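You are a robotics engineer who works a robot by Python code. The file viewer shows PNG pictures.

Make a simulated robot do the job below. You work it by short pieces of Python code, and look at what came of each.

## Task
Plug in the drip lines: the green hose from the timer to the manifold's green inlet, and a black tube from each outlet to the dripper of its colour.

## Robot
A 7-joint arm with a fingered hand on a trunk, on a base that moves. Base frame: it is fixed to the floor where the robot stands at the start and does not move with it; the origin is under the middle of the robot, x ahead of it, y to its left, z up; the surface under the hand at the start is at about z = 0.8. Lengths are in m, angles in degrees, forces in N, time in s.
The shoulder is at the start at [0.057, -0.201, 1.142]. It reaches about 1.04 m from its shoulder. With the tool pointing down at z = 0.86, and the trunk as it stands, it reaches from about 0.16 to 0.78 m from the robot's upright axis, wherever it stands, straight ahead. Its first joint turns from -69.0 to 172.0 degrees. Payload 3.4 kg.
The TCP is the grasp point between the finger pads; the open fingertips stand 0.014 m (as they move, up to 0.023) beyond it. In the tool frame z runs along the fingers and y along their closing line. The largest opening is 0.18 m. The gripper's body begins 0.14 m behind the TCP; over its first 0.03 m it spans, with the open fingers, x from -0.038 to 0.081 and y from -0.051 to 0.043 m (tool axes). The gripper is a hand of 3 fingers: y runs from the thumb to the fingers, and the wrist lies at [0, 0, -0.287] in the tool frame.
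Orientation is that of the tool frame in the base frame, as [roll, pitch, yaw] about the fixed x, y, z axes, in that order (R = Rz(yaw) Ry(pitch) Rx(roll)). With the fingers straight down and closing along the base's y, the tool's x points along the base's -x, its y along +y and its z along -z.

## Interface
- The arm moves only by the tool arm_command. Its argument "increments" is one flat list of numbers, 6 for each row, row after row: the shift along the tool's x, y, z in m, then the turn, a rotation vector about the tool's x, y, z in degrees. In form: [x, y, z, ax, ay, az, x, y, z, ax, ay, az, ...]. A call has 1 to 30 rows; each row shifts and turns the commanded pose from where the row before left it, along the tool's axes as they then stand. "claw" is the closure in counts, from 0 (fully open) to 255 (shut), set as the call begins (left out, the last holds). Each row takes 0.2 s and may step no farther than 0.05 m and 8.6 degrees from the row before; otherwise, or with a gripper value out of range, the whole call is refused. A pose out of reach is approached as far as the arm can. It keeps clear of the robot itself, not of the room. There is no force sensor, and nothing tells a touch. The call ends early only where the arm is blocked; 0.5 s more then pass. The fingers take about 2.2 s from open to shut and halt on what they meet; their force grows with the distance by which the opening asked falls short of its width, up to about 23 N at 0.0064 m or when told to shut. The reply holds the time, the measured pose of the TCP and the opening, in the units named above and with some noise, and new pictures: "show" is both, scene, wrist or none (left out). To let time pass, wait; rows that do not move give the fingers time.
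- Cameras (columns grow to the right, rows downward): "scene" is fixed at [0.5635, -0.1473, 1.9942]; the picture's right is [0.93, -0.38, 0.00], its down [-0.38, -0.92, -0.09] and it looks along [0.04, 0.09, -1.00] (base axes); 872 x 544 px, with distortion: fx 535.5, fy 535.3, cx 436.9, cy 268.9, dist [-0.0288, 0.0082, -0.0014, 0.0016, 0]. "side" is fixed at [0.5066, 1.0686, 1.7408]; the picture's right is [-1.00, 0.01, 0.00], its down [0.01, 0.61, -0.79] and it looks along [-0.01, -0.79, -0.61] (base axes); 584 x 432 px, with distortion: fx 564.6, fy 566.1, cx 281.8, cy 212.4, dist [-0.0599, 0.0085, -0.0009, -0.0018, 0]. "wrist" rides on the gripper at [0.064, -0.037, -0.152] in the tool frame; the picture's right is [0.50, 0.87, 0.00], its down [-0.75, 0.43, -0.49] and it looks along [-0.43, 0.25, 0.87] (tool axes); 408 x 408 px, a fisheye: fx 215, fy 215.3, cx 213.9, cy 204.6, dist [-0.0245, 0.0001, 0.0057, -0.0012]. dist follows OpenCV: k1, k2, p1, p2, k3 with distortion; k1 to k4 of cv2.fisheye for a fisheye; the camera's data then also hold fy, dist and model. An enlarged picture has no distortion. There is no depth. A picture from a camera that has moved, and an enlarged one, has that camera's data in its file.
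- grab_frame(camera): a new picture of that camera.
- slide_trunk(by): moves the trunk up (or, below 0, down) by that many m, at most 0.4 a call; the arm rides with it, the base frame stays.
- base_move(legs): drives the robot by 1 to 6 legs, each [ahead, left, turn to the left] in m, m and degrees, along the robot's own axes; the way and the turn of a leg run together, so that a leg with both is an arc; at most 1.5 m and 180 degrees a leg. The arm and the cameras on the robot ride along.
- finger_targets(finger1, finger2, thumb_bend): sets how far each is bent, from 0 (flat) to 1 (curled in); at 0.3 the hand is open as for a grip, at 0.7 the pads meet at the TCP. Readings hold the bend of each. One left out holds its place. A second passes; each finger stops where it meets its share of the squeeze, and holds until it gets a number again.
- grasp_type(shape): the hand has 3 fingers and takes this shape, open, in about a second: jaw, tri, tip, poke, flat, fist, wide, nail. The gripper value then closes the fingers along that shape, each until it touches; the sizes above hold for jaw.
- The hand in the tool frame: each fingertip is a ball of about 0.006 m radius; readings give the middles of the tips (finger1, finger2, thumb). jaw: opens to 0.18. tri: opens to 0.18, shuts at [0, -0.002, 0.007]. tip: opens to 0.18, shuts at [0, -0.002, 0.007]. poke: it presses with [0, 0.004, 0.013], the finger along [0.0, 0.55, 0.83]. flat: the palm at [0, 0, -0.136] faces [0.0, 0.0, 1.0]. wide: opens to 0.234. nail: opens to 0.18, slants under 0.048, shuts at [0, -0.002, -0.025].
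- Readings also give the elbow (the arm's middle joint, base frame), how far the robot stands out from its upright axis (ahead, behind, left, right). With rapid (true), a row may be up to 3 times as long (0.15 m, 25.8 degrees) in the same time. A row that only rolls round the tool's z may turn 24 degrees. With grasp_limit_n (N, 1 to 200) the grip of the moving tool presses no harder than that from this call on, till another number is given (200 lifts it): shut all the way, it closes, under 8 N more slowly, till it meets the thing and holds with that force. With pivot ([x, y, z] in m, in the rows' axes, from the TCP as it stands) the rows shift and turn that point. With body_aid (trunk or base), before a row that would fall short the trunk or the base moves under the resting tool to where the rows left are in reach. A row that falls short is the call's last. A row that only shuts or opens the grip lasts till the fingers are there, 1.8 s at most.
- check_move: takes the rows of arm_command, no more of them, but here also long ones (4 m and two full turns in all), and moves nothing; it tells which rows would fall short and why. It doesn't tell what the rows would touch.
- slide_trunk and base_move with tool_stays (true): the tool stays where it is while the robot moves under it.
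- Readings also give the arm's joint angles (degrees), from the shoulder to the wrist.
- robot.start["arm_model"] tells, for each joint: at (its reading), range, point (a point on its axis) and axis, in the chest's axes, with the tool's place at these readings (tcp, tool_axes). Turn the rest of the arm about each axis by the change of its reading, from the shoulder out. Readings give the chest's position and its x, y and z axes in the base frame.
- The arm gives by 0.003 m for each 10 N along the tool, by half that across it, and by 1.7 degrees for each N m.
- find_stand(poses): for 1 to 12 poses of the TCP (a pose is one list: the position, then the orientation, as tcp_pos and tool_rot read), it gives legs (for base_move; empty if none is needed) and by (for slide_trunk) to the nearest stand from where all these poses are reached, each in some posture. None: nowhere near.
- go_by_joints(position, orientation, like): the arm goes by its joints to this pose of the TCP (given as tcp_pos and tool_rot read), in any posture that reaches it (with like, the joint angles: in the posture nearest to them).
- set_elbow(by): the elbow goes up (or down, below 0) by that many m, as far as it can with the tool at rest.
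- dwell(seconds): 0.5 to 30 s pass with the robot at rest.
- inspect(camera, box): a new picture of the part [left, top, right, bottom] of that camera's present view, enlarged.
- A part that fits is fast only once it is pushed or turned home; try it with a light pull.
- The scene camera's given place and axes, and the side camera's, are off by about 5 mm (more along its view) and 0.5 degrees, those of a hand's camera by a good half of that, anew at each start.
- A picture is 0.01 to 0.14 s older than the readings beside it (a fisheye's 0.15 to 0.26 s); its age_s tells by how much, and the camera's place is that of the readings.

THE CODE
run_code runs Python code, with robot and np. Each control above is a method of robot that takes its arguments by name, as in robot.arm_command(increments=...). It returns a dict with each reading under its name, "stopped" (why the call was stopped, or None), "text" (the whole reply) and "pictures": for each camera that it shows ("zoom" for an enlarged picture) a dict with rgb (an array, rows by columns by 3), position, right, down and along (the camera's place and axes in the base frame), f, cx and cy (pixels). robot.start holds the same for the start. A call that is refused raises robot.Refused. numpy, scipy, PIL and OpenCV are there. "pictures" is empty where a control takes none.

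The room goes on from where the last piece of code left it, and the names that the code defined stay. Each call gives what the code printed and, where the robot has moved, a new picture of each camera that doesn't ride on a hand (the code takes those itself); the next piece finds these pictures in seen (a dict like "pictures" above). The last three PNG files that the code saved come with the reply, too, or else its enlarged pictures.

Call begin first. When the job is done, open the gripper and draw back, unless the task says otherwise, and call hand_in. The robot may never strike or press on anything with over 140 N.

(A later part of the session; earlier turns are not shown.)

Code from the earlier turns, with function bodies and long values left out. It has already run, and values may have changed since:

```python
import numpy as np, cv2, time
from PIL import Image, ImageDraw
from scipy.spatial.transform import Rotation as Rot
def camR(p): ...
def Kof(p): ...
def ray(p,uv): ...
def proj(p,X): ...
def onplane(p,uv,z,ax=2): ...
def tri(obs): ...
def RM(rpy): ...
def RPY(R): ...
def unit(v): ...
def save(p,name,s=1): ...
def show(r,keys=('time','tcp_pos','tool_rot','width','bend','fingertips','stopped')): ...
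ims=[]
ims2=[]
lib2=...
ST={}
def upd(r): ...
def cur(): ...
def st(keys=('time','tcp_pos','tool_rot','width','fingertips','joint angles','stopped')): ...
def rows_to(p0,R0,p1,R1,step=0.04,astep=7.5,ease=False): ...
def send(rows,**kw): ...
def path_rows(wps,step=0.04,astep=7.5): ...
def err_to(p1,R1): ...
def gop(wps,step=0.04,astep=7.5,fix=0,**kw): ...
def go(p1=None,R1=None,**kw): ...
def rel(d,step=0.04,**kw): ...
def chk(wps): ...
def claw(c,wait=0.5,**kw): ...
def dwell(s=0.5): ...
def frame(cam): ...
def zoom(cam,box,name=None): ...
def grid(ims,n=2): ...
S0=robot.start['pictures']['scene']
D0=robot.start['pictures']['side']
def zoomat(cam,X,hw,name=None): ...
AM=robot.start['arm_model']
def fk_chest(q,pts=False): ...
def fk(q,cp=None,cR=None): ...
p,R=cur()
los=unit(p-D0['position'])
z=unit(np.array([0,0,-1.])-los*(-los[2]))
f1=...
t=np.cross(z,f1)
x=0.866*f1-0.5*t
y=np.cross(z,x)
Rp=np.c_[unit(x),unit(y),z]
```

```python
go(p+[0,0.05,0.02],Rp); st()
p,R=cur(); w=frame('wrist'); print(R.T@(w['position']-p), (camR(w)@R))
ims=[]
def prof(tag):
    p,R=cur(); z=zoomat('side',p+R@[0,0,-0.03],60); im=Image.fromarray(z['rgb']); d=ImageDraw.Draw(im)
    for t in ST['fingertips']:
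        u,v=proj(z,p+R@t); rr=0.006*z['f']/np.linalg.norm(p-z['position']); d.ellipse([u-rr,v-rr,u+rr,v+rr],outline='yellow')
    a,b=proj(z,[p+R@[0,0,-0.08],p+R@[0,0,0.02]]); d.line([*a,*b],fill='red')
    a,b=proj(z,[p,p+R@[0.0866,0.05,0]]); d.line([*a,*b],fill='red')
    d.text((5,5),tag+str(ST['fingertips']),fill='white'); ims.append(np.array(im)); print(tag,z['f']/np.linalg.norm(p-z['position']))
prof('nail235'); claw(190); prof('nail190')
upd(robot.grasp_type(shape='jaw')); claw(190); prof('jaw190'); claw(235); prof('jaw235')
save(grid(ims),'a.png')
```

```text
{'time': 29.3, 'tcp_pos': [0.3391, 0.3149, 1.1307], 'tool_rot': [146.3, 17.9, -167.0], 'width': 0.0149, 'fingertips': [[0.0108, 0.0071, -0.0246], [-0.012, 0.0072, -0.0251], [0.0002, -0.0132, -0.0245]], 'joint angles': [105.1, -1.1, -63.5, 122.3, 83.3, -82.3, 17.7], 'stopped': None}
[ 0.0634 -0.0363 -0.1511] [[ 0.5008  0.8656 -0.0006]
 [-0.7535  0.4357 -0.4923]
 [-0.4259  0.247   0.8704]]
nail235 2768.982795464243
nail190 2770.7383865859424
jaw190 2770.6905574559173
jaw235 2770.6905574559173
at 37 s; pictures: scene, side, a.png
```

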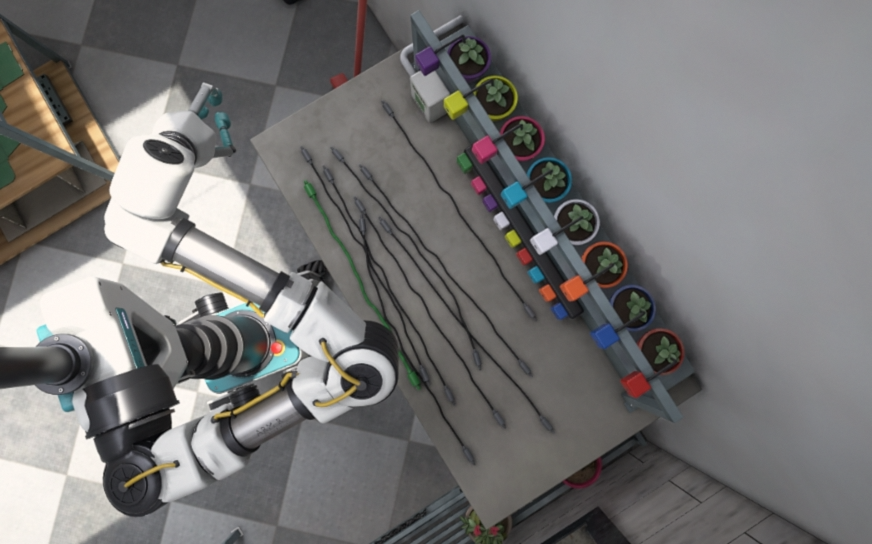

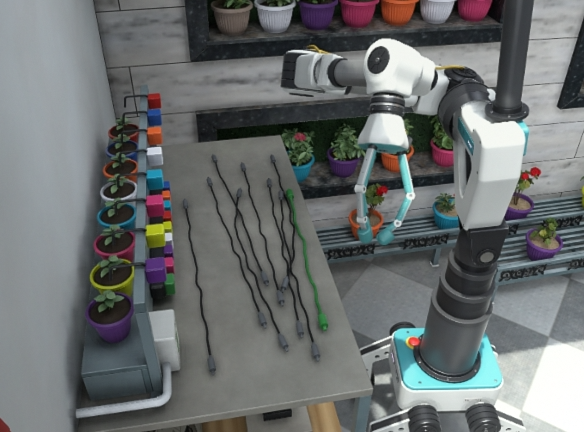

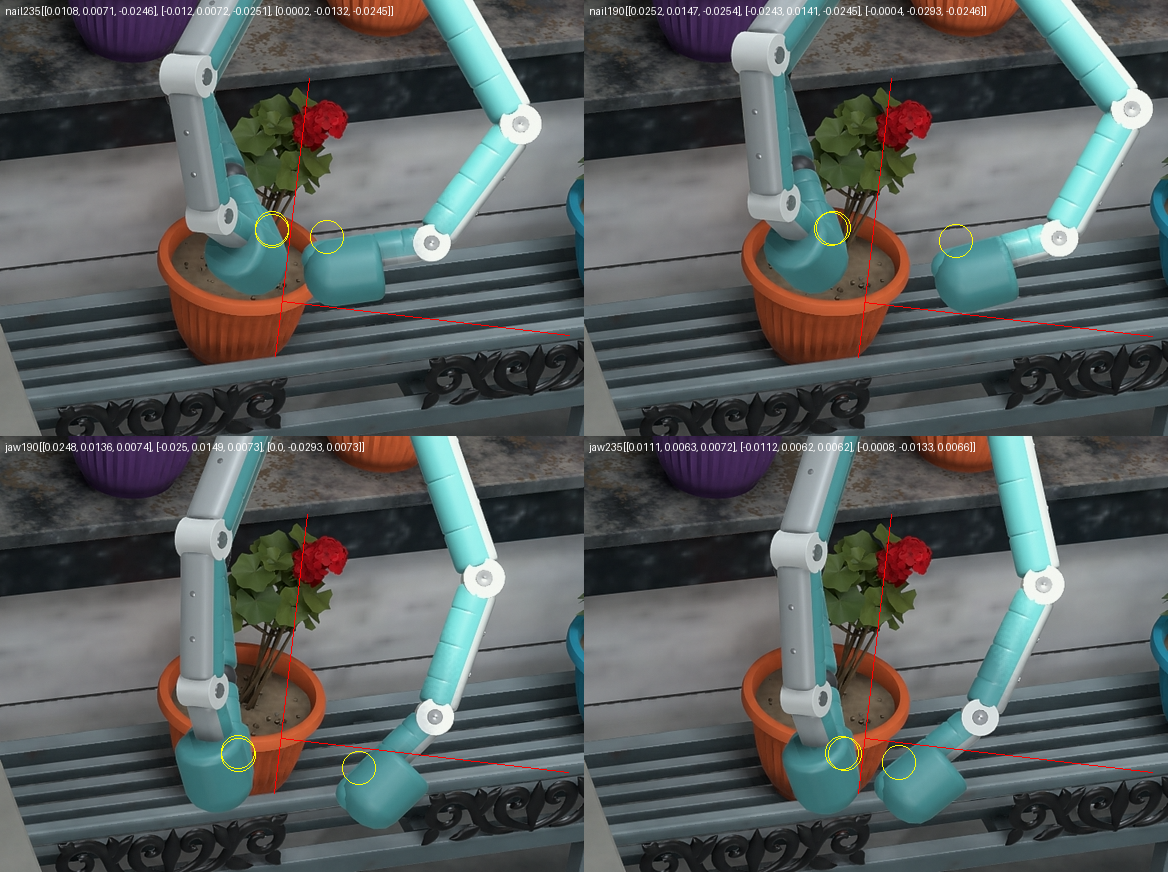

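```python
lib3=r'''
ANG=np.radians(9.73)
def setang(a):
    global ANG,N,T,U,B
    ANG=np.radians(a); N=np.array([np.cos(ANG),np.sin(ANG),0]);T=np.array([-np.sin(ANG),np.cos(ANG),0]);U=np.array([0,0,1.]);B=np.c_[N,T,U]
setang(9.73)
def W(n,t,z): return B@np.array([n,t,z],float)
def L(p): return np.array(p)@B
def Rz(a): return Rot.from_euler('z',a,degrees=True).as_matrix()
def Ry(a): return Rot.from_euler('y',a,degrees=True).as_matrix()
def Rx(a): return Rot.from_euler('x',a,degrees=True).as_matrix()
def ori(yaw,tilt,az=150,roll=0):
    # forward direction at yaw (deg, from rack normal); fingers lean forward by tilt; tool azimuth az (deg from tool x) points forward
    F=np.array([[1,0,0],[0,-1,0],[0,0,-1.]])
    return B@Rz(yaw)@Rx(roll)@Ry(-tilt)@F@Rz(-az)
'''
open('lib3.py','w').write(lib3); exec(lib3)
print(ori(0,45),RPY(ori(0,0,180)))
for t in [0.1,-0.15,-0.4]:
    print(chk([(W(0.5,t,1.05),ori(0,45)),(W(0.58,t,0.93),ori(0,45))]))
```

```text
[[-0.6881  0.2021  0.6969]
 [ 0.3893  0.9133  0.1195]
 [-0.6124  0.3536 -0.7071]] [-180.      0.   -170.27]
every row is in reach
fingertips at the last pose, as now bent (base frame): [[0.555, 0.208, 0.921], [0.57, 0.199, 0.934], [0.559, 0.185, 0.92]]
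would fall short: row 1, 2 (row 1: joint 4, 6 at its end (1 is at the shoulder); short by 0.186 m and 22.0 degrees; another posture of the arm reaches the last pose; with body_aid the robot looks for a place from which the rows are in reach)
fingertips at the last pose, as now bent (base frame): [[0.598, -0.038, 0.921], [0.612, -0.048, 0.934], [0.601, -0.062, 0.92]]
would fall short: row 1, 2 (row 1: joint 4, 6 at its end (1 is at the shoulder); short by 0.428 m and 33.0 degrees; another posture of the arm reaches the last pose; with body_aid the robot looks for a place from which the rows are in reach)
fingertips at the last pose, as now bent (base frame): [[0.64, -0.285, 0.921], [0.655, -0.294, 0.935], [0.643, -0.308, 0.921]]
at 37 s; pictures: scene, side
```

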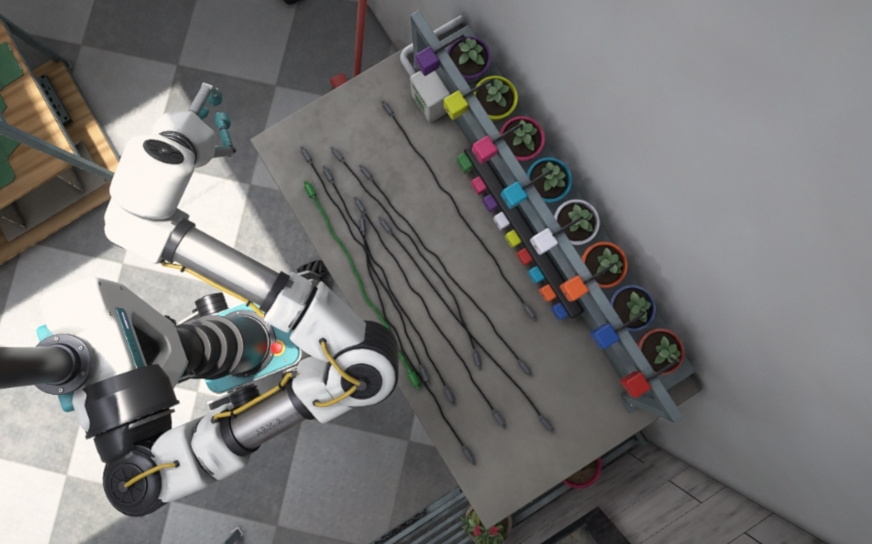

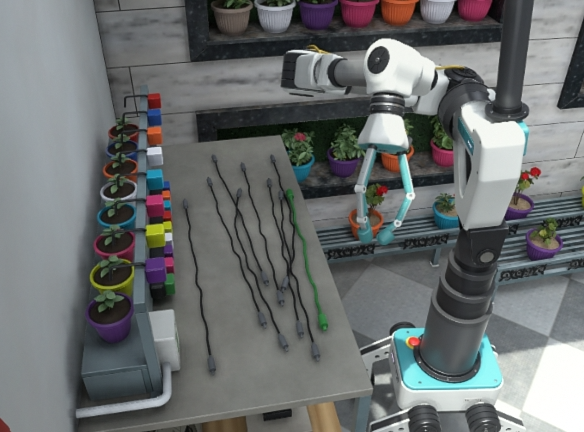

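```python
lib4=r'''
from scipy.optimize import least_squares
QR=np.array(AM['range'],float); QM=QR.mean(1); QH=(QR[:,1]-QR[:,0])/2
_AX=np.array([unit(a) for a in AM['axis']]); _PT=np.array(AM['point']); _Q0=np.array(AM['at']); _TP=np.array(AM['tcp']); _TR=np.array(AM['tool_axes']).T
def _rod(a,th):
    K=np.array([[0,-a[2],a[1]],[a[2],0,-a[0]],[-a[1],a[0],0]]); return np.eye(3)+np.sin(th)*K+(1-np.cos(th))*K@K
def fkJ(q):
    R=np.eye(3);t=np.zeros(3);P=[];A=[]
    for i in range(7):
        P.append(R@_PT[i]+t);A.append(R@_AX[i]);r=_rod(_AX[i],np.radians(q[i]-_Q0[i])); t=t+R@(_PT[i]-r@_PT[i]);R=R@r
    p=R@_TP+t;P=np.array(P);A=np.array(A)
    return p,R@_TR,np.vstack([np.cross(A,p-P).T,A.T]),P
def ik(p,R,q0,cp=None,cR=None,it=80,center=0.3):
    cp=np.array(ST['chest position']) if cp is None else cp; cR=np.array(ST['chest axes']).T if cR is None else cR
    pc=cR.T@(p-cp);Rc=cR.T@R;q=np.array(q0,float)
    for k in range(it):
        a,b,J,P=fkJ(q); e=np.r_[pc-a,Rot.from_matrix(Rc@b.T).as_rotvec()]
        Ji=J.T@np.linalg.inv(J@J.T+1e-4*np.eye(6)); x=(q-QM)/QH
        g=-center*np.sign(x)*np.abs(x)**5*(k<it-10)
        dq=Ji@e+(np.eye(7)-Ji@J)@g; m=np.abs(dq).max()
        if m>0.3: dq*=0.3/m
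        q=np.clip(q+np.degrees(dq),QR[:,0],QR[:,1])
    a,b,J,P=fkJ(q); e=np.linalg.norm(pc-a)+0.2*np.linalg.norm(Rot.from_matrix(Rc@b.T).as_rotvec())
    return q,e,cp+P@cR.T
def ikall(p,R,n=12,seed=0,**kw):
    rg=np.random.default_rng(seed);out=[]
    for i in range(n):
        q,e,P=ik(p,R,QM+QH*rg.uniform(-.8,.8,7),**kw)
        if e<0.002 and not any(np.abs(q-o[1]).max()<15 for o in out): out.append((np.min(np.minimum(q-QR[:,0],QR[:,1]-q)),q,P[3]))
    return sorted(out,key=lambda o:-o[0])
'''
open('lib4.py','w').write(lib4); exec(lib4)
cp=np.array(ST['chest position']); print(cp,ST['chest axes'])
for dz in [0,0.25]:
  print('dz',dz)
  for nm,p,R in [('pickL',W(0.47,0.25,0.8),ori(90,30)),('pickR',W(0.45,-0.4,0.8),ori(-90,30)),('man',W(0.73,-0.15,0.86),ori(0,30)),('dripL',W(0.73,0.18,1.03),ori(0,30)),('dripR',W(0.73,-0.52,1.03),ori(0,30))]:
    for o in ikall(p,R,cp=cp+[0,0,dz])[:3]: print(nm,round(o[0]),np.round(o[1]),np.round(o[2],2))
```

```text
[ 0.0394 -0.0013  1.1464] [[0.9923, 0.0002, -0.1242], [0.0, 1.0, 0.0013], [0.1242, -0.0013, 0.9923]]
dz 0
pickL 25 [ 77.   2. -87. 105.  70. -67. -59.] [ 0.42 -0.18  1.01]
pickL 23 [ 84.   0. -91.  82. -92.  59.  99.] [ 0.43 -0.17  1.06]
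pickR 20 [ 106.   49. -113.  107. -109.   95. -101.] [ 0.33 -0.47  1.17]
pickR 14 [ 100.   52. -112.  128.   67. -101.   98.] [ 0.31 -0.49  1.14]
pickR 6 [-54. 141.  35. 128.  77. -77. 104.] [ 0.34 -0.43  1.27]
man 27 [ 72.  24. -67.  99.  44. -88.  -5.] [ 0.39 -0.33  1.  ]
man 13 [  79.   25.  -64.   82. -129.   82.  159.] [ 0.4  -0.34  1.05]
dripL 6 [111. -17. -91.  64.  76. -82.  13.] [ 0.4  -0.06  1.23]
dripR 39 [104.  49. -79.  54. -93.  76. 115.] [ 0.33 -0.47  1.18]
dripR 38 [102.  51. -79.  78.  81. -77. -43.] [ 0.32 -0.48  1.17]
dripR 13 [-48. 134.  51.  78. 108. -55. -45.] [ 0.3  -0.46  1.29]
dz 0.25
pickL 20 [ 47.  -3. -85.  79.  51. -59. -82.] [ 0.31 -0.15  1.1 ]
pickL 19 [  57.   -4.  -89.   58. -106.   49.   77.] [ 0.35 -0.14  1.15]
pickR 36 [  76.   39. -110.   85. -127.   79.  -97.] [ 0.35 -0.42  1.27]
pickR 22 [ 54.  43. -91. 101.  35. -93.  90.] [ 0.27 -0.44  1.19]
pickR 20 [ 13.  -1. -11.  89. -30. -95.  29.] [ 0.13 -0.19  1.02]
man 41 [ 53.  18. -72.  78.  26. -64.  -7.] [ 0.33 -0.29  1.14]
man 35 [ 45.  12. -56.  77.  17. -68. -19.] [ 0.3  -0.26  1.1 ]
man 17 [  59.   19.  -63.   66. -144.   60.  155.] [ 0.36 -0.3   1.17]
dripL 6 [ 80. -17. -93.  62.  45. -76.  15.] [ 0.4  -0.06  1.29]
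dripR 58 [ 75.  51. -75.  79.  68. -57. -40.] [ 0.3  -0.48  1.3 ]
dripR 53 [  74.   49.  -66.   55. -102.   57.  113.] [ 0.31 -0.47  1.3 ]
dripR 53 [ 82.  50. -82.  55. -93.  52. 114.] [ 0.32 -0.48  1.33]
at 37 s; pictures: none, as the robot has not moved
```

```python
upd(robot.slide_trunk(by=0.22)); print(ST['text'])
for t in [0.1,-0.15,-0.4]:
    print(chk([(W(0.58,t,1.10),ori(0,45)),(W(0.6,t,0.93),ori(0,45))]))
```

```text
time: 40.0
tcp_pos: [0.3414, 0.3159, 1.3488]
tool_rot: [146.2, 17.8, -167.0]
width: 0.0145
shape: jaw
bend: [0.67, 0.67, 0.67]
fingertips: [[0.0111, 0.0063, 0.0072], [-0.0112, 0.0062, 0.0062], [-0.0008, -0.0133, 0.0066]]
joint angles: [96.8, 0.2, -63.8, 118.2, 83.5, -81.5, 11.9]
elbow: [0.4027, -0.1752, 1.4206]
trunk travel left (down, up): [-0.47, 0.072]
robot x, y, heading: [0.0028, -0.0015, -0.1]
stands out: [0.48, 0.255, 0.338, 0.272]
chest position: [0.0042, -0.0014, 1.3628]
chest axes: [[1.0, 0.0, -0.0054], [0.0, 1.0, 0.0013], [0.0054, -0.0013, 1.0]]
every row is in reach
fingertips at the last pose, as now bent (base frame): [[0.573, 0.21, 0.923], [0.588, 0.2, 0.936], [0.577, 0.186, 0.922]]
every row is in reach
fingertips at the last pose, as now bent (base frame): [[0.615, -0.037, 0.924], [0.63, -0.046, 0.937], [0.618, -0.06, 0.923]]
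every row is in reach
fingertips at the last pose, as now bent (base frame): [[0.657, -0.283, 0.925], [0.672, -0.293, 0.938], [0.66, -0.307, 0.924]]
at 40 s; pictures: scene, side
```

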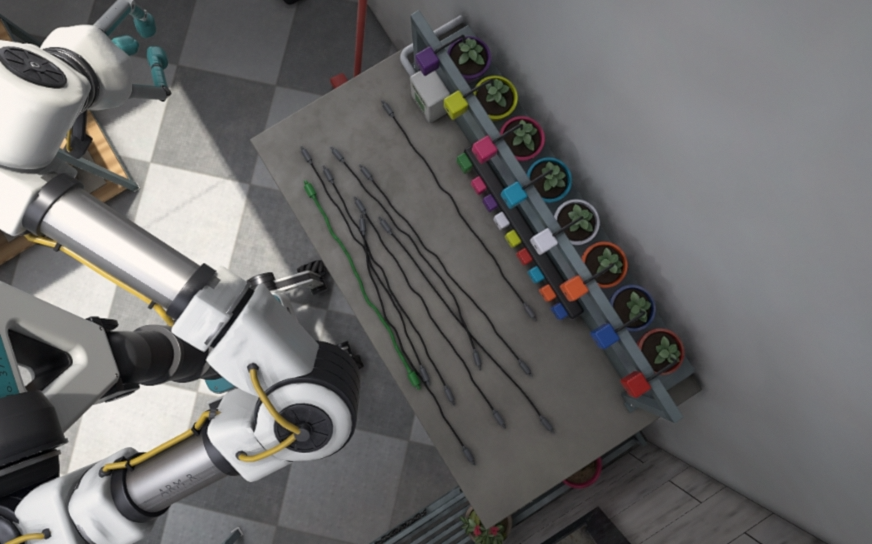

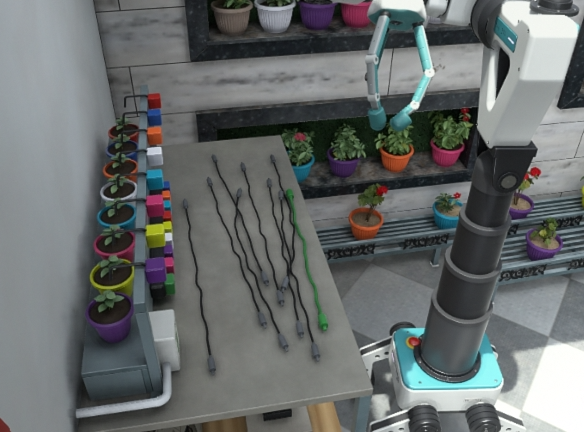

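```python
lib5=r'''
ZT=0.79
def ortho(pics,n0,n1,t0,t1,z,ppm=1500):
    # top view in rack frame: up = +n, right = -t
    H=int((n1-n0)*ppm);Wd=int((t1-t0)*ppm)
    nn,tt=np.meshgrid(n1-(np.arange(H)+.5)/ppm,t1-(np.arange(Wd)+.5)/ppm,indexing='ij')
    X=np.stack([nn,tt,np.full_like(nn,z)],-1).reshape(-1,3)@B.T
    out=np.zeros((H,Wd,3),np.uint8);best=np.full((H,Wd),-1.)
    for p in pics:
        uv=proj(p,X).reshape(H,Wd,2).astype(np.float32);h,w=p['rgb'].shape[:2]
        m=np.minimum(np.minimum(uv[...,0],w-1-uv[...,0]),np.minimum(uv[...,1],h-1-uv[...,1]))
        im=cv2.remap(p['rgb'],uv[...,0],uv[...,1],cv2.INTER_LINEAR);k=(m>best)&(m>=0);out[k]=im[k];best[k]=m[k]
    return out
def annot(img,n0,n1,t0,t1,ppm,d=0.05):
    im=Image.fromarray(img);dr=ImageDraw.Draw(im)
    for n in np.arange(np.ceil(n0/d)*d,n1,d):
        y=(n1-n)*ppm;dr.line([0,y,8,y],fill='yellow');dr.text((10,y-5),'%.2f'%n,fill='yellow')
        for t in np.arange(np.ceil(t0/d)*d,t1,d): x=(t1-t)*ppm;dr.line([x-2,y,x+2,y],fill='yellow');dr.line([x,y-2,x,y+2],fill='yellow')
    for t in np.arange(np.ceil(t0/d)*d,t1,d):
        x=(t1-t)*ppm;dr.line([x,0,x,8],fill='yellow');dr.text((x-12,10),'%.2f'%t,fill='yellow')
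    return np.array(im)
def tiles():
    return [zoom('scene',b) for b in ([240,40,560,240],[280,190,600,390],[360,330,680,530])]
'''
open('lib5.py','w').write(lib5); exec(lib5)
T0=tiles(); save(annot(ortho(T0,0.36,0.82,-0.62,0.36,0.797,1500),0.36,0.82,-0.62,0.36,1500),'a.png')
claw(0,wait=0)
gop([(W(0.58,0.1,1.10),ori(0,45)),(W(0.6,0.1,0.93),ori(0,45))]); st()
w=frame('wrist'); save(np.rot90(w['rgb'],2),'b.png',2)
```

```text
OFF by [0.0036 0.2695]
{'time': 45.8, 'tcp_pos': [0.5756, 0.197, 0.9317], 'tool_rot': [153.5, 37.8, 150.8], 'width': 0.18, 'fingertips': [[0.0829, 0.0474, 0.0069], [-0.0835, 0.0488, 0.0081], [0.0002, -0.0968, 0.0075]], 'joint angles': [71.7, 2.4, -114.4, 98.2, 20.6, -78.5, 47.7], 'stopped': None}
at 46 s; pictures: scene, side, a.png, b.png
```

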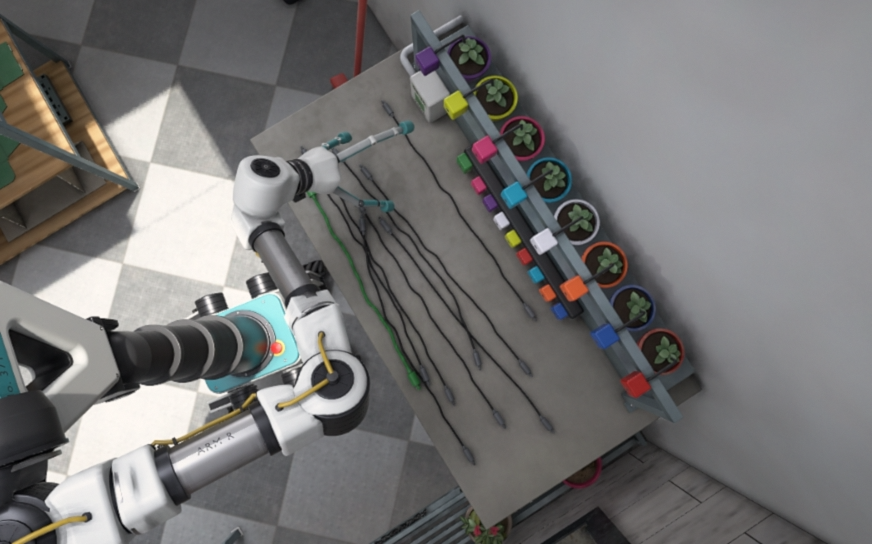

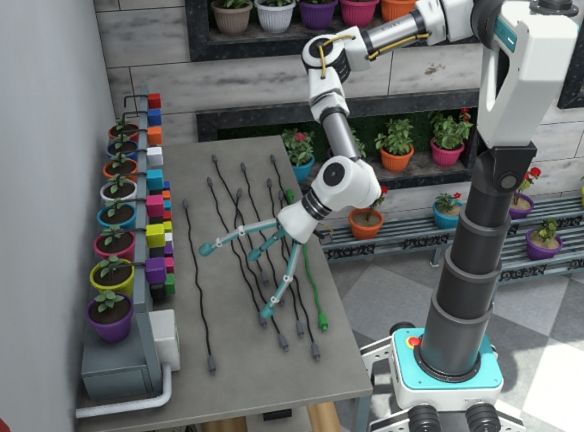

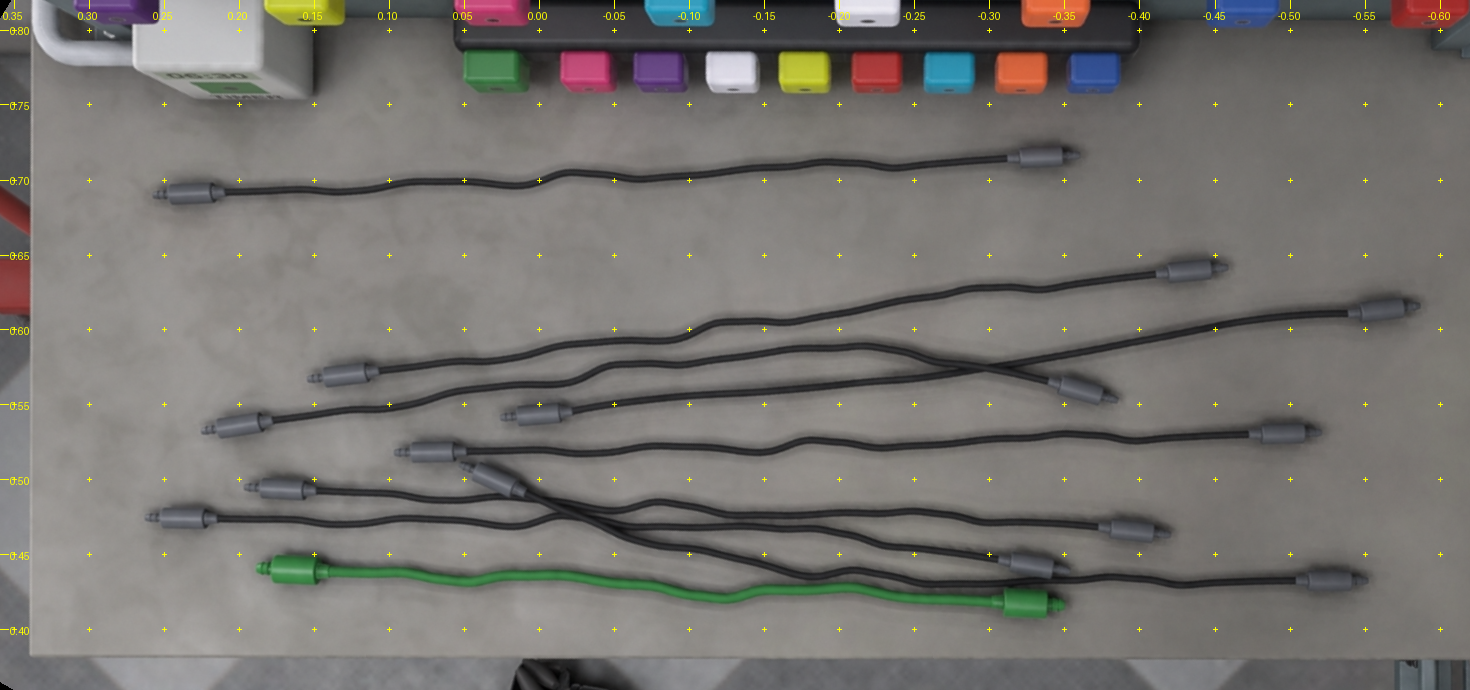

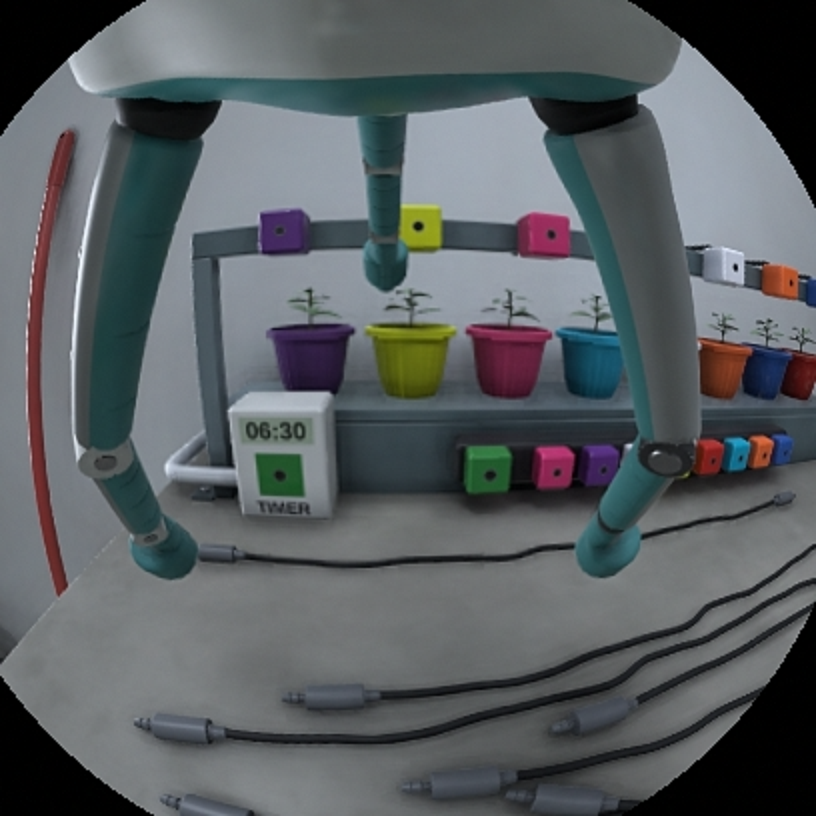

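```python
dwell(); st()
def wz(u,v,h): return zoom('wrist',[u-h,v-h,u+h,v+h])
a=wz(408-140,408-230,36); b=wz(408-262,408-233,40); c=wz(408-272,408-117,34); d=wz(408-165,408-348,36)
for z in (a,b,c,d): print({k:v for k,v in z.items() if k!='rgb'})
save(grid([np.rot90(z['rgb'],2) for z in (a,b,c,d)]),'a.png',1.4)
```

```text
{'time': 46.3, 'tcp_pos': [0.5753, 0.1967, 0.932], 'tool_rot': [153.5, 37.8, 150.8], 'width': 0.18, 'fingertips': [[0.0829, 0.0474, 0.0069], [-0.0835, 0.0488, 0.0081], [0.0002, -0.0968, 0.0075]], 'joint angles': [71.8, 2.4, -114.3, 98.2, 20.6, -78.5, 47.6], 'stopped': None}
{'position': array([0.4178, 0.1723, 0.987 ]), 'right': array([-0.1716,  0.9852, -0.0016]), 'down': array([0.2638, 0.0475, 0.9635]), 'along': array([ 0.9491,  0.165 , -0.268 ]), 'f': 1076.6, 'cx': -91.1, 'cy': 351.8, 'age_s': 0.208}
{'position': array([0.4178, 0.1723, 0.987 ]), 'right': array([-0.1716,  0.9852, -0.0016]), 'down': array([0.2638, 0.0475, 0.9635]), 'along': array([ 0.9491,  0.165 , -0.268 ]), 'f': 912.0, 'cx': 526.9, 'cy': 349.3, 'age_s': 0.208}
{'position': array([0.4178, 0.1723, 0.987 ]), 'right': array([-0.1716,  0.9852, -0.0016]), 'down': array([0.2638, 0.0475, 0.9635]), 'along': array([ 0.9491,  0.165 , -0.268 ]), 'f': 880.4, 'cx': 590.6, 'cy': -222.7, 'age_s': 0.208}
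{'position': array([0.4178, 0.1723, 0.987 ]), 'right': array([-0.1716,  0.9852, -0.0016]), 'down': array([0.2638, 0.0475, 0.9635]), 'along': array([ 0.9491,  0.165 , -0.268 ]), 'f': 629.9, 'cx': 80.7, 'cy': 758.3, 'age_s': 0.208}
at 46 s; pictures: scene, side, a.png
```

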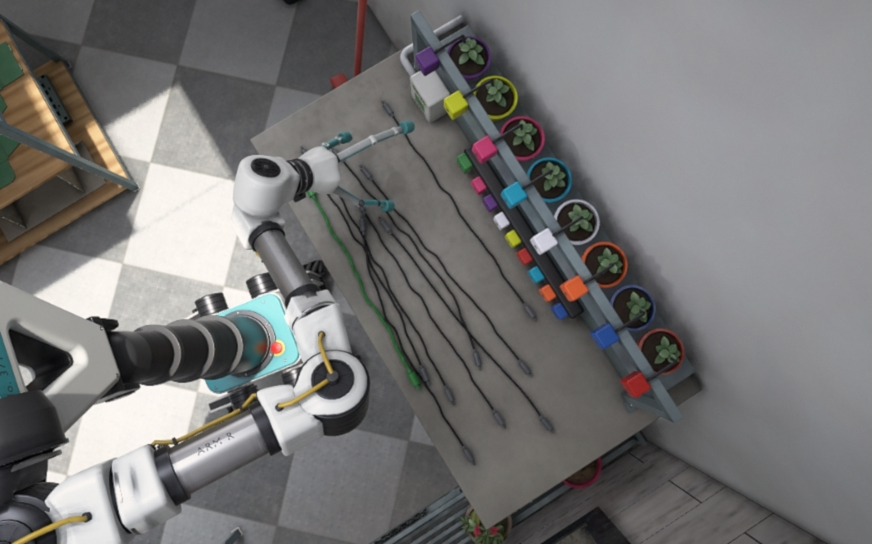

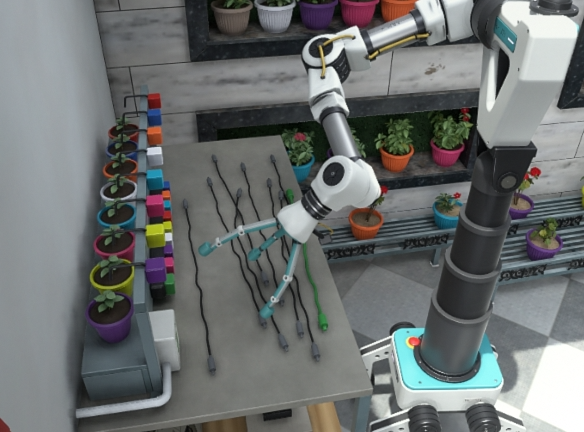

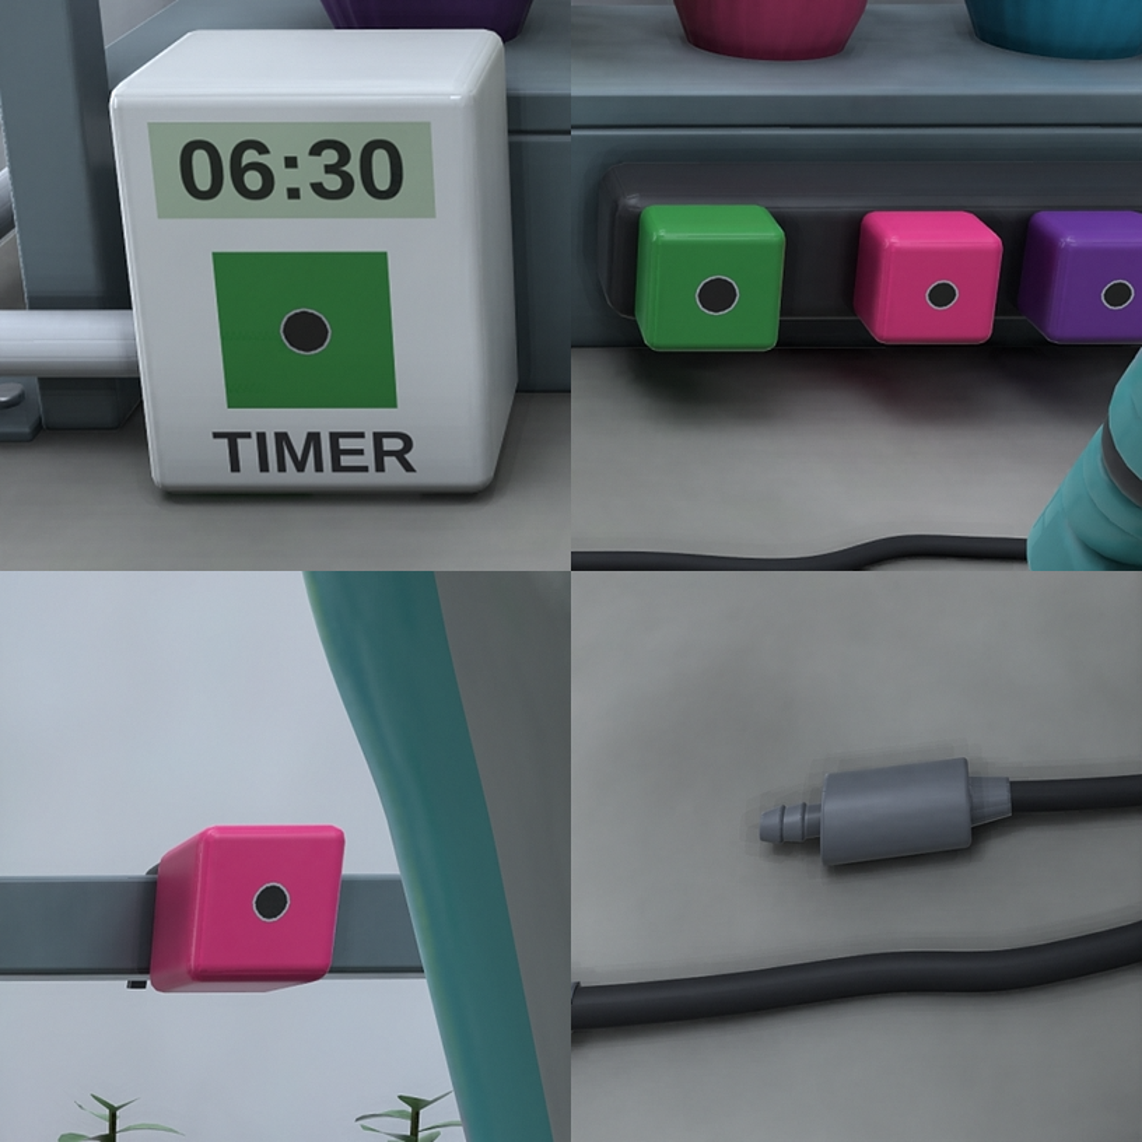

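```python
lib6=r'''
def find_hole(z,X,rad,tol=0.012):
    img=z['rgb'].astype(float); v=img.max(2); u0=proj(z,X); 
    dist=abs((X-z['position'])@camR(z)[2]); rp=rad*z['f']/dist; tp=tol*z['f']/dist
    v=cv2.GaussianBlur(v,(0,0),0.8); best=None
    for th in (45,55,65,80):
        n,lab,stt,cen=cv2.connectedComponentsWithStats((v<th).astype(np.uint8))
        for i in range(1,n):
            a=stt[i,4]
            if not 0.45*np.pi*rp**2<a<2.2*np.pi*rp**2: continue
            d=np.linalg.norm(cen[i]-u0)
            if d>tp: continue
            m=(lab==i).astype(np.uint8); c=max(cv2.findContours(m,cv2.RETR_EXTERNAL,cv2.CHAIN_APPROX_NONE)[0],key=len)
            if len(c)<8: continue
            e=cv2.fitEllipse(c); pts=c[:,0,:]-np.array(e[0]); an=np.radians(e[2]); 
            q=np.c_[pts@[np.cos(an),np.sin(an)]/(e[1][0]/2),pts@[-np.sin(an),np.cos(an)]/(e[1][1]/2)]
            res=np.std(np.hypot(*q.T))*rp
            if res>0.55: continue
            if best is None or res<best[2]: best=(cen[i],np.sqrt(a/np.pi)*dist/z['f'],res)
    return best
'''
open('lib6.py','w').write(lib6); exec(lib6)
def onN(p,uv,n):
    d=ray(p,uv);o=np.array(p['position']);return o+d*(n-o@N)/(d@N)
pix={'timer':(279,475),'Mgreen':(489,471),'Mpink':(557,472),'Mpurple':(603,469),'Mred':(713,457),'Mcyan':(741,455),'Morange':(765,452),'Mblue':(787,449),'Dpurple':(279,231),'Dyellow':(419,226),'Dpink':(551,234),'Dwhite':(735,267),'Dorange':(791,283)}
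for k,(u,v) in pix.items(): print(k,L(onN(w,(407.5-u/2,407.5-v/2),0.745)))
for k,uv in [('timer',(0.2,0.775)),('g',(0.03,0.762)),('blue',(-0.371,0.761))]:
    X=W(uv[1],uv[0],0.797); print(k,L(onplane(S0,proj(S0,X),0.845)))
```

```text
timer [0.745  0.1856 0.8443]
Mgreen [0.745  0.0185 0.8484]
Mpink [ 0.745  -0.041   0.8454]
Mpurple [ 0.745  -0.0857  0.846 ]
Mred [ 0.745  -0.2218  0.8501]
Mcyan [ 0.745  -0.2684  0.8495]
Morange [ 0.745  -0.3139  0.8502]
Mblue [ 0.745  -0.3617  0.8511]
Dpurple [0.745  0.1768 1.0313]
Dyellow [0.745  0.0771 1.0324]
Dpink [ 0.745  -0.0212  1.0331]
Dwhite [ 0.745  -0.2194  1.0343]
Dorange [ 0.745  -0.3194  1.0346]
timer [0.7652 0.1823 0.845 ]
g [0.7527 0.0192 0.845 ]
blue [ 0.7518 -0.3658  0.845 ]
at 46 s; pictures: none, as the robot has not moved
```

```python
H={'timer':W(0.748,0.186,0.844),'Mgreen':W(0.748,0.018,0.845)}
for i,c in enumerate(['pink','purple','white','yellow','red','cyan','orange','blue']): H['M'+c]=W(0.748,-0.042-0.0462*i,0.845)
for i,c in enumerate(['purple','yellow','pink','cyan','white','orange','blue','red']): H['D'+c]=W(0.75,0.177-0.1*i,1.033)
HR={k:(0.0056 if k in('timer','Mgreen') else 0.0043) for k in H}
OBS=[]
def survey(maxang=48,maxd=0.48):
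    dwell(0.5); w=frame('wrist'); p,R=cur(); got=[]
    for k,X in H.items():
        d=X-w['position']
        if np.degrees(np.arccos(unit(d)@camR(w)[2]))>maxang or np.linalg.norm(d)>maxd: continue
        u,v=proj(w,X); z=zoom('wrist',[u-34,v-34,u+34,v+34]); f=find_hole(z,X,HR[k])
        if f is None: continue
        OBS.append(dict(k=k,p=p,R=R,cam={a:b for a,b in z.items() if a!='rgb'},uv=f[0],r=f[1],t=ST['time'],q=ST['joint angles'])); got.append((k,round(f[1]*1000,1)))
    print(np.round(L(p),3),got)
t0=time.time(); survey(); print(time.time()-t0)
for n,t,z,yw,tl,rl in [(0.63,0.17,0.93,0,35,0),(0.62,0.0,0.92,10,45,15),(0.63,-0.1,1.0,-10,40,-15),(0.63,-0.2,0.92,0,40,0)]:
    go(W(n,t,z),ori(yw,tl,150,rl)); survey()
st()
```

```text
[0.6   0.096 0.932] [('timer', np.float64(4.8)), ('Mgreen', np.float64(4.7)), ('Mpink', np.float64(3.1)), ('Mpurple', np.float64(3.2)), ('Mred', np.float64(3.2)), ('Dpurple', np.float64(3.5)), ('Dyellow', np.float64(3.5)), ('Dpink', np.float64(3.5))]
7.953012943267822
OFF by [0.0043 0.5015]
[0.631 0.175 0.928] [('timer', np.float64(4.6)), ('Mgreen', np.float64(4.4)), ('Mwhite', np.float64(3.0)), ('Dyellow', np.float64(3.6))]
[ 0.621 -0.005  0.922] [('timer', np.float64(4.4)), ('Mgreen', np.float64(4.6)), ('Mpink', np.float64(3.3)), ('Mpurple', np.float64(3.3)), ('Mwhite', np.float64(3.4)), ('Mred', np.float64(3.6)), ('Dpurple', np.float64(3.2)), ('Dyellow', np.float64(3.5))]
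[ 0.628 -0.1    0.998] [('Mgreen', np.float64(4.5)), ('Mpink', np.float64(3.2)), ('Mpurple', np.float64(3.0)), ('Mwhite', np.float64(2.9)), ('Myellow', np.float64(3.0)), ('Mred', np.float64(2.9)), ('Dpink', np.float64(3.6)), ('Dcyan', np.float64(3.3)), ('Dwhite', np.float64(3.1))]
OFF by [0.0045 0.2291]
[ 0.632 -0.199  0.921] [('Mpink', np.float64(3.1)), ('Mpurple', np.float64(3.2)), ('Mwhite', np.float64(3.1)), ('Myellow', np.float64(3.2)), ('Mred', np.float64(3.1)), ('Mcyan', np.float64(3.0)), ('Morange', np.float64(3.2)), ('Mblue', np.float64(3.2)), ('Dcyan', np.float64(3.6)), ('Dwhite', np.float64(3.6)), ('Dblue', np.float64(3.7))]
{'time': 54.7, 'tcp_pos': [0.6569, -0.0897, 0.9214], 'tool_rot': [157.3, 33.8, 152.6], 'width': 0.18, 'fingertips': [[0.0829, 0.0474, 0.0069], [-0.0835, 0.0488, 0.0081], [0.0002, -0.0968, 0.0075]], 'joint angles': [76.4, 39.2, -114.7, 108.5, 20.8, -55.8, 32.3], 'stopped': None}
at 55 s; pictures: scene, side, 164_zoom.png, 165_zoom.png, 166_zoom.png
```

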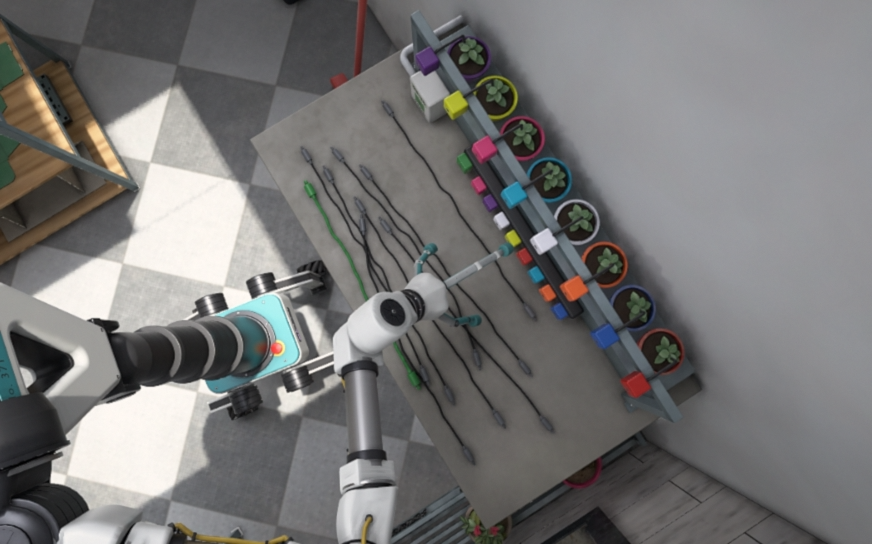

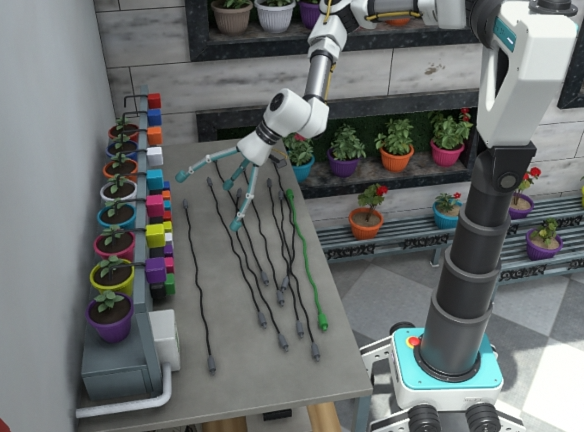

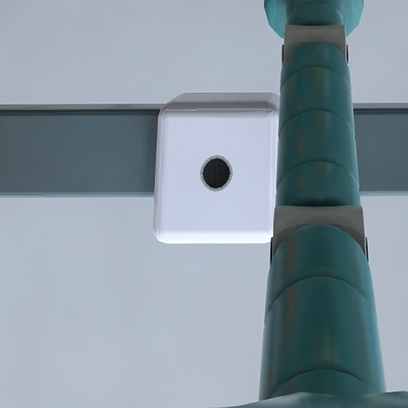

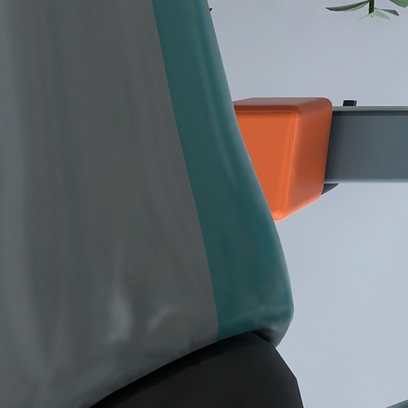

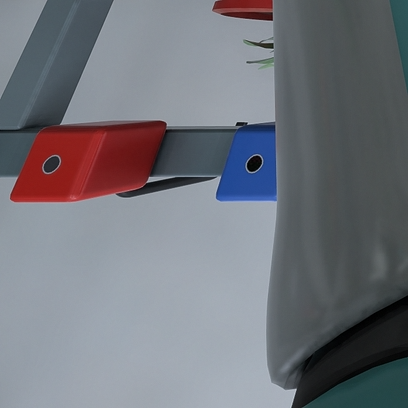

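```python
for n,t,z,yw,tl,rl in [(0.63,-0.35,0.93,0,40,0),(0.62,-0.48,1.02,0,45,0),(0.62,-0.42,0.94,15,30,-20),(0.62,-0.3,1.05,-15,55,20),(0.6,-0.2,1.0,10,50,-25),(0.62,-0.08,0.92,-15,25,0),(0.62,0.05,1.03,0,50,-10),(0.6,0.15,1.02,10,55,0)]:
    c=chk([(W(n,t,z),ori(yw,tl,150,rl))])
    if 'every row' not in c: print(c); continue
    go(W(n,t,z),ori(yw,tl,150,rl)); survey()
st()
def solve(OBS,H,verbose=True):
    ks=sorted({o['k'] for o in OBS}); ix={k:i for i,k in enumerate(ks)}
    dc=np.array([camR(o['cam'])@ray(o['cam'],o['uv']) for o in OBS]); CR=np.array([camR(o['cam']) for o in OBS]); CP=np.array([o['cam']['position'] for o in OBS]); I=np.array([ix[o['k']] for o in OBS])
    def res(x,raw=False):
        X=x[6:].reshape(-1,3)[I]; c=np.einsum('nij,nj->ni',CR,X-CP)-x[:3]; c=c@Rot.from_rotvec(x[3:6]).as_matrix().T
        e=c-dc*np.sum(c*dc,1)[:,None]
        return e if raw else np.r_[e.ravel()/0.0004,x[:3]/0.004,x[3:6]/0.01]
    s=least_squares(res,np.r_[np.zeros(6),np.concatenate([H[k] for k in ks])],loss='soft_l1')
    e=np.linalg.norm(res(s.x,True),axis=1)
    if verbose:
        print('cam',s.x[:3],np.degrees(s.x[3:6]),'rms',np.sqrt(np.mean(e**2)),np.median(e),e.max())
        for k in ks: print(k,L(s.x[6:].reshape(-1,3)[ix[k]]),(I==ix[k]).sum(),np.round(e[I==ix[k]].max()*1000,2))
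    return s.x[:6],{k:s.x[6:].reshape(-1,3)[ix[k]] for k in ks},res(s.x,True)
cx,H1,E=solve(OBS,H); save(frame('wrist'),'a.png')
```

```text
Traceback (most recent call last):
  File "code15", line 5, in <module>
    go(W(n,t,z),ori(yw,tl,150,rl)); survey()
                                    ~~~~~~^^
  File "code14", line 12, in survey
    u,v=proj(w,X); z=zoom('wrist',[u-34,v-34,u+34,v+34]); f=find_hole(z,X,HR[k])
                     ~~~~^^^^^^^^^^^^^^^^^^^^^^^^^^^^^^^
Refused: 412 is not a number from 0 to 408
at 57 s; pictures: scene, side
```

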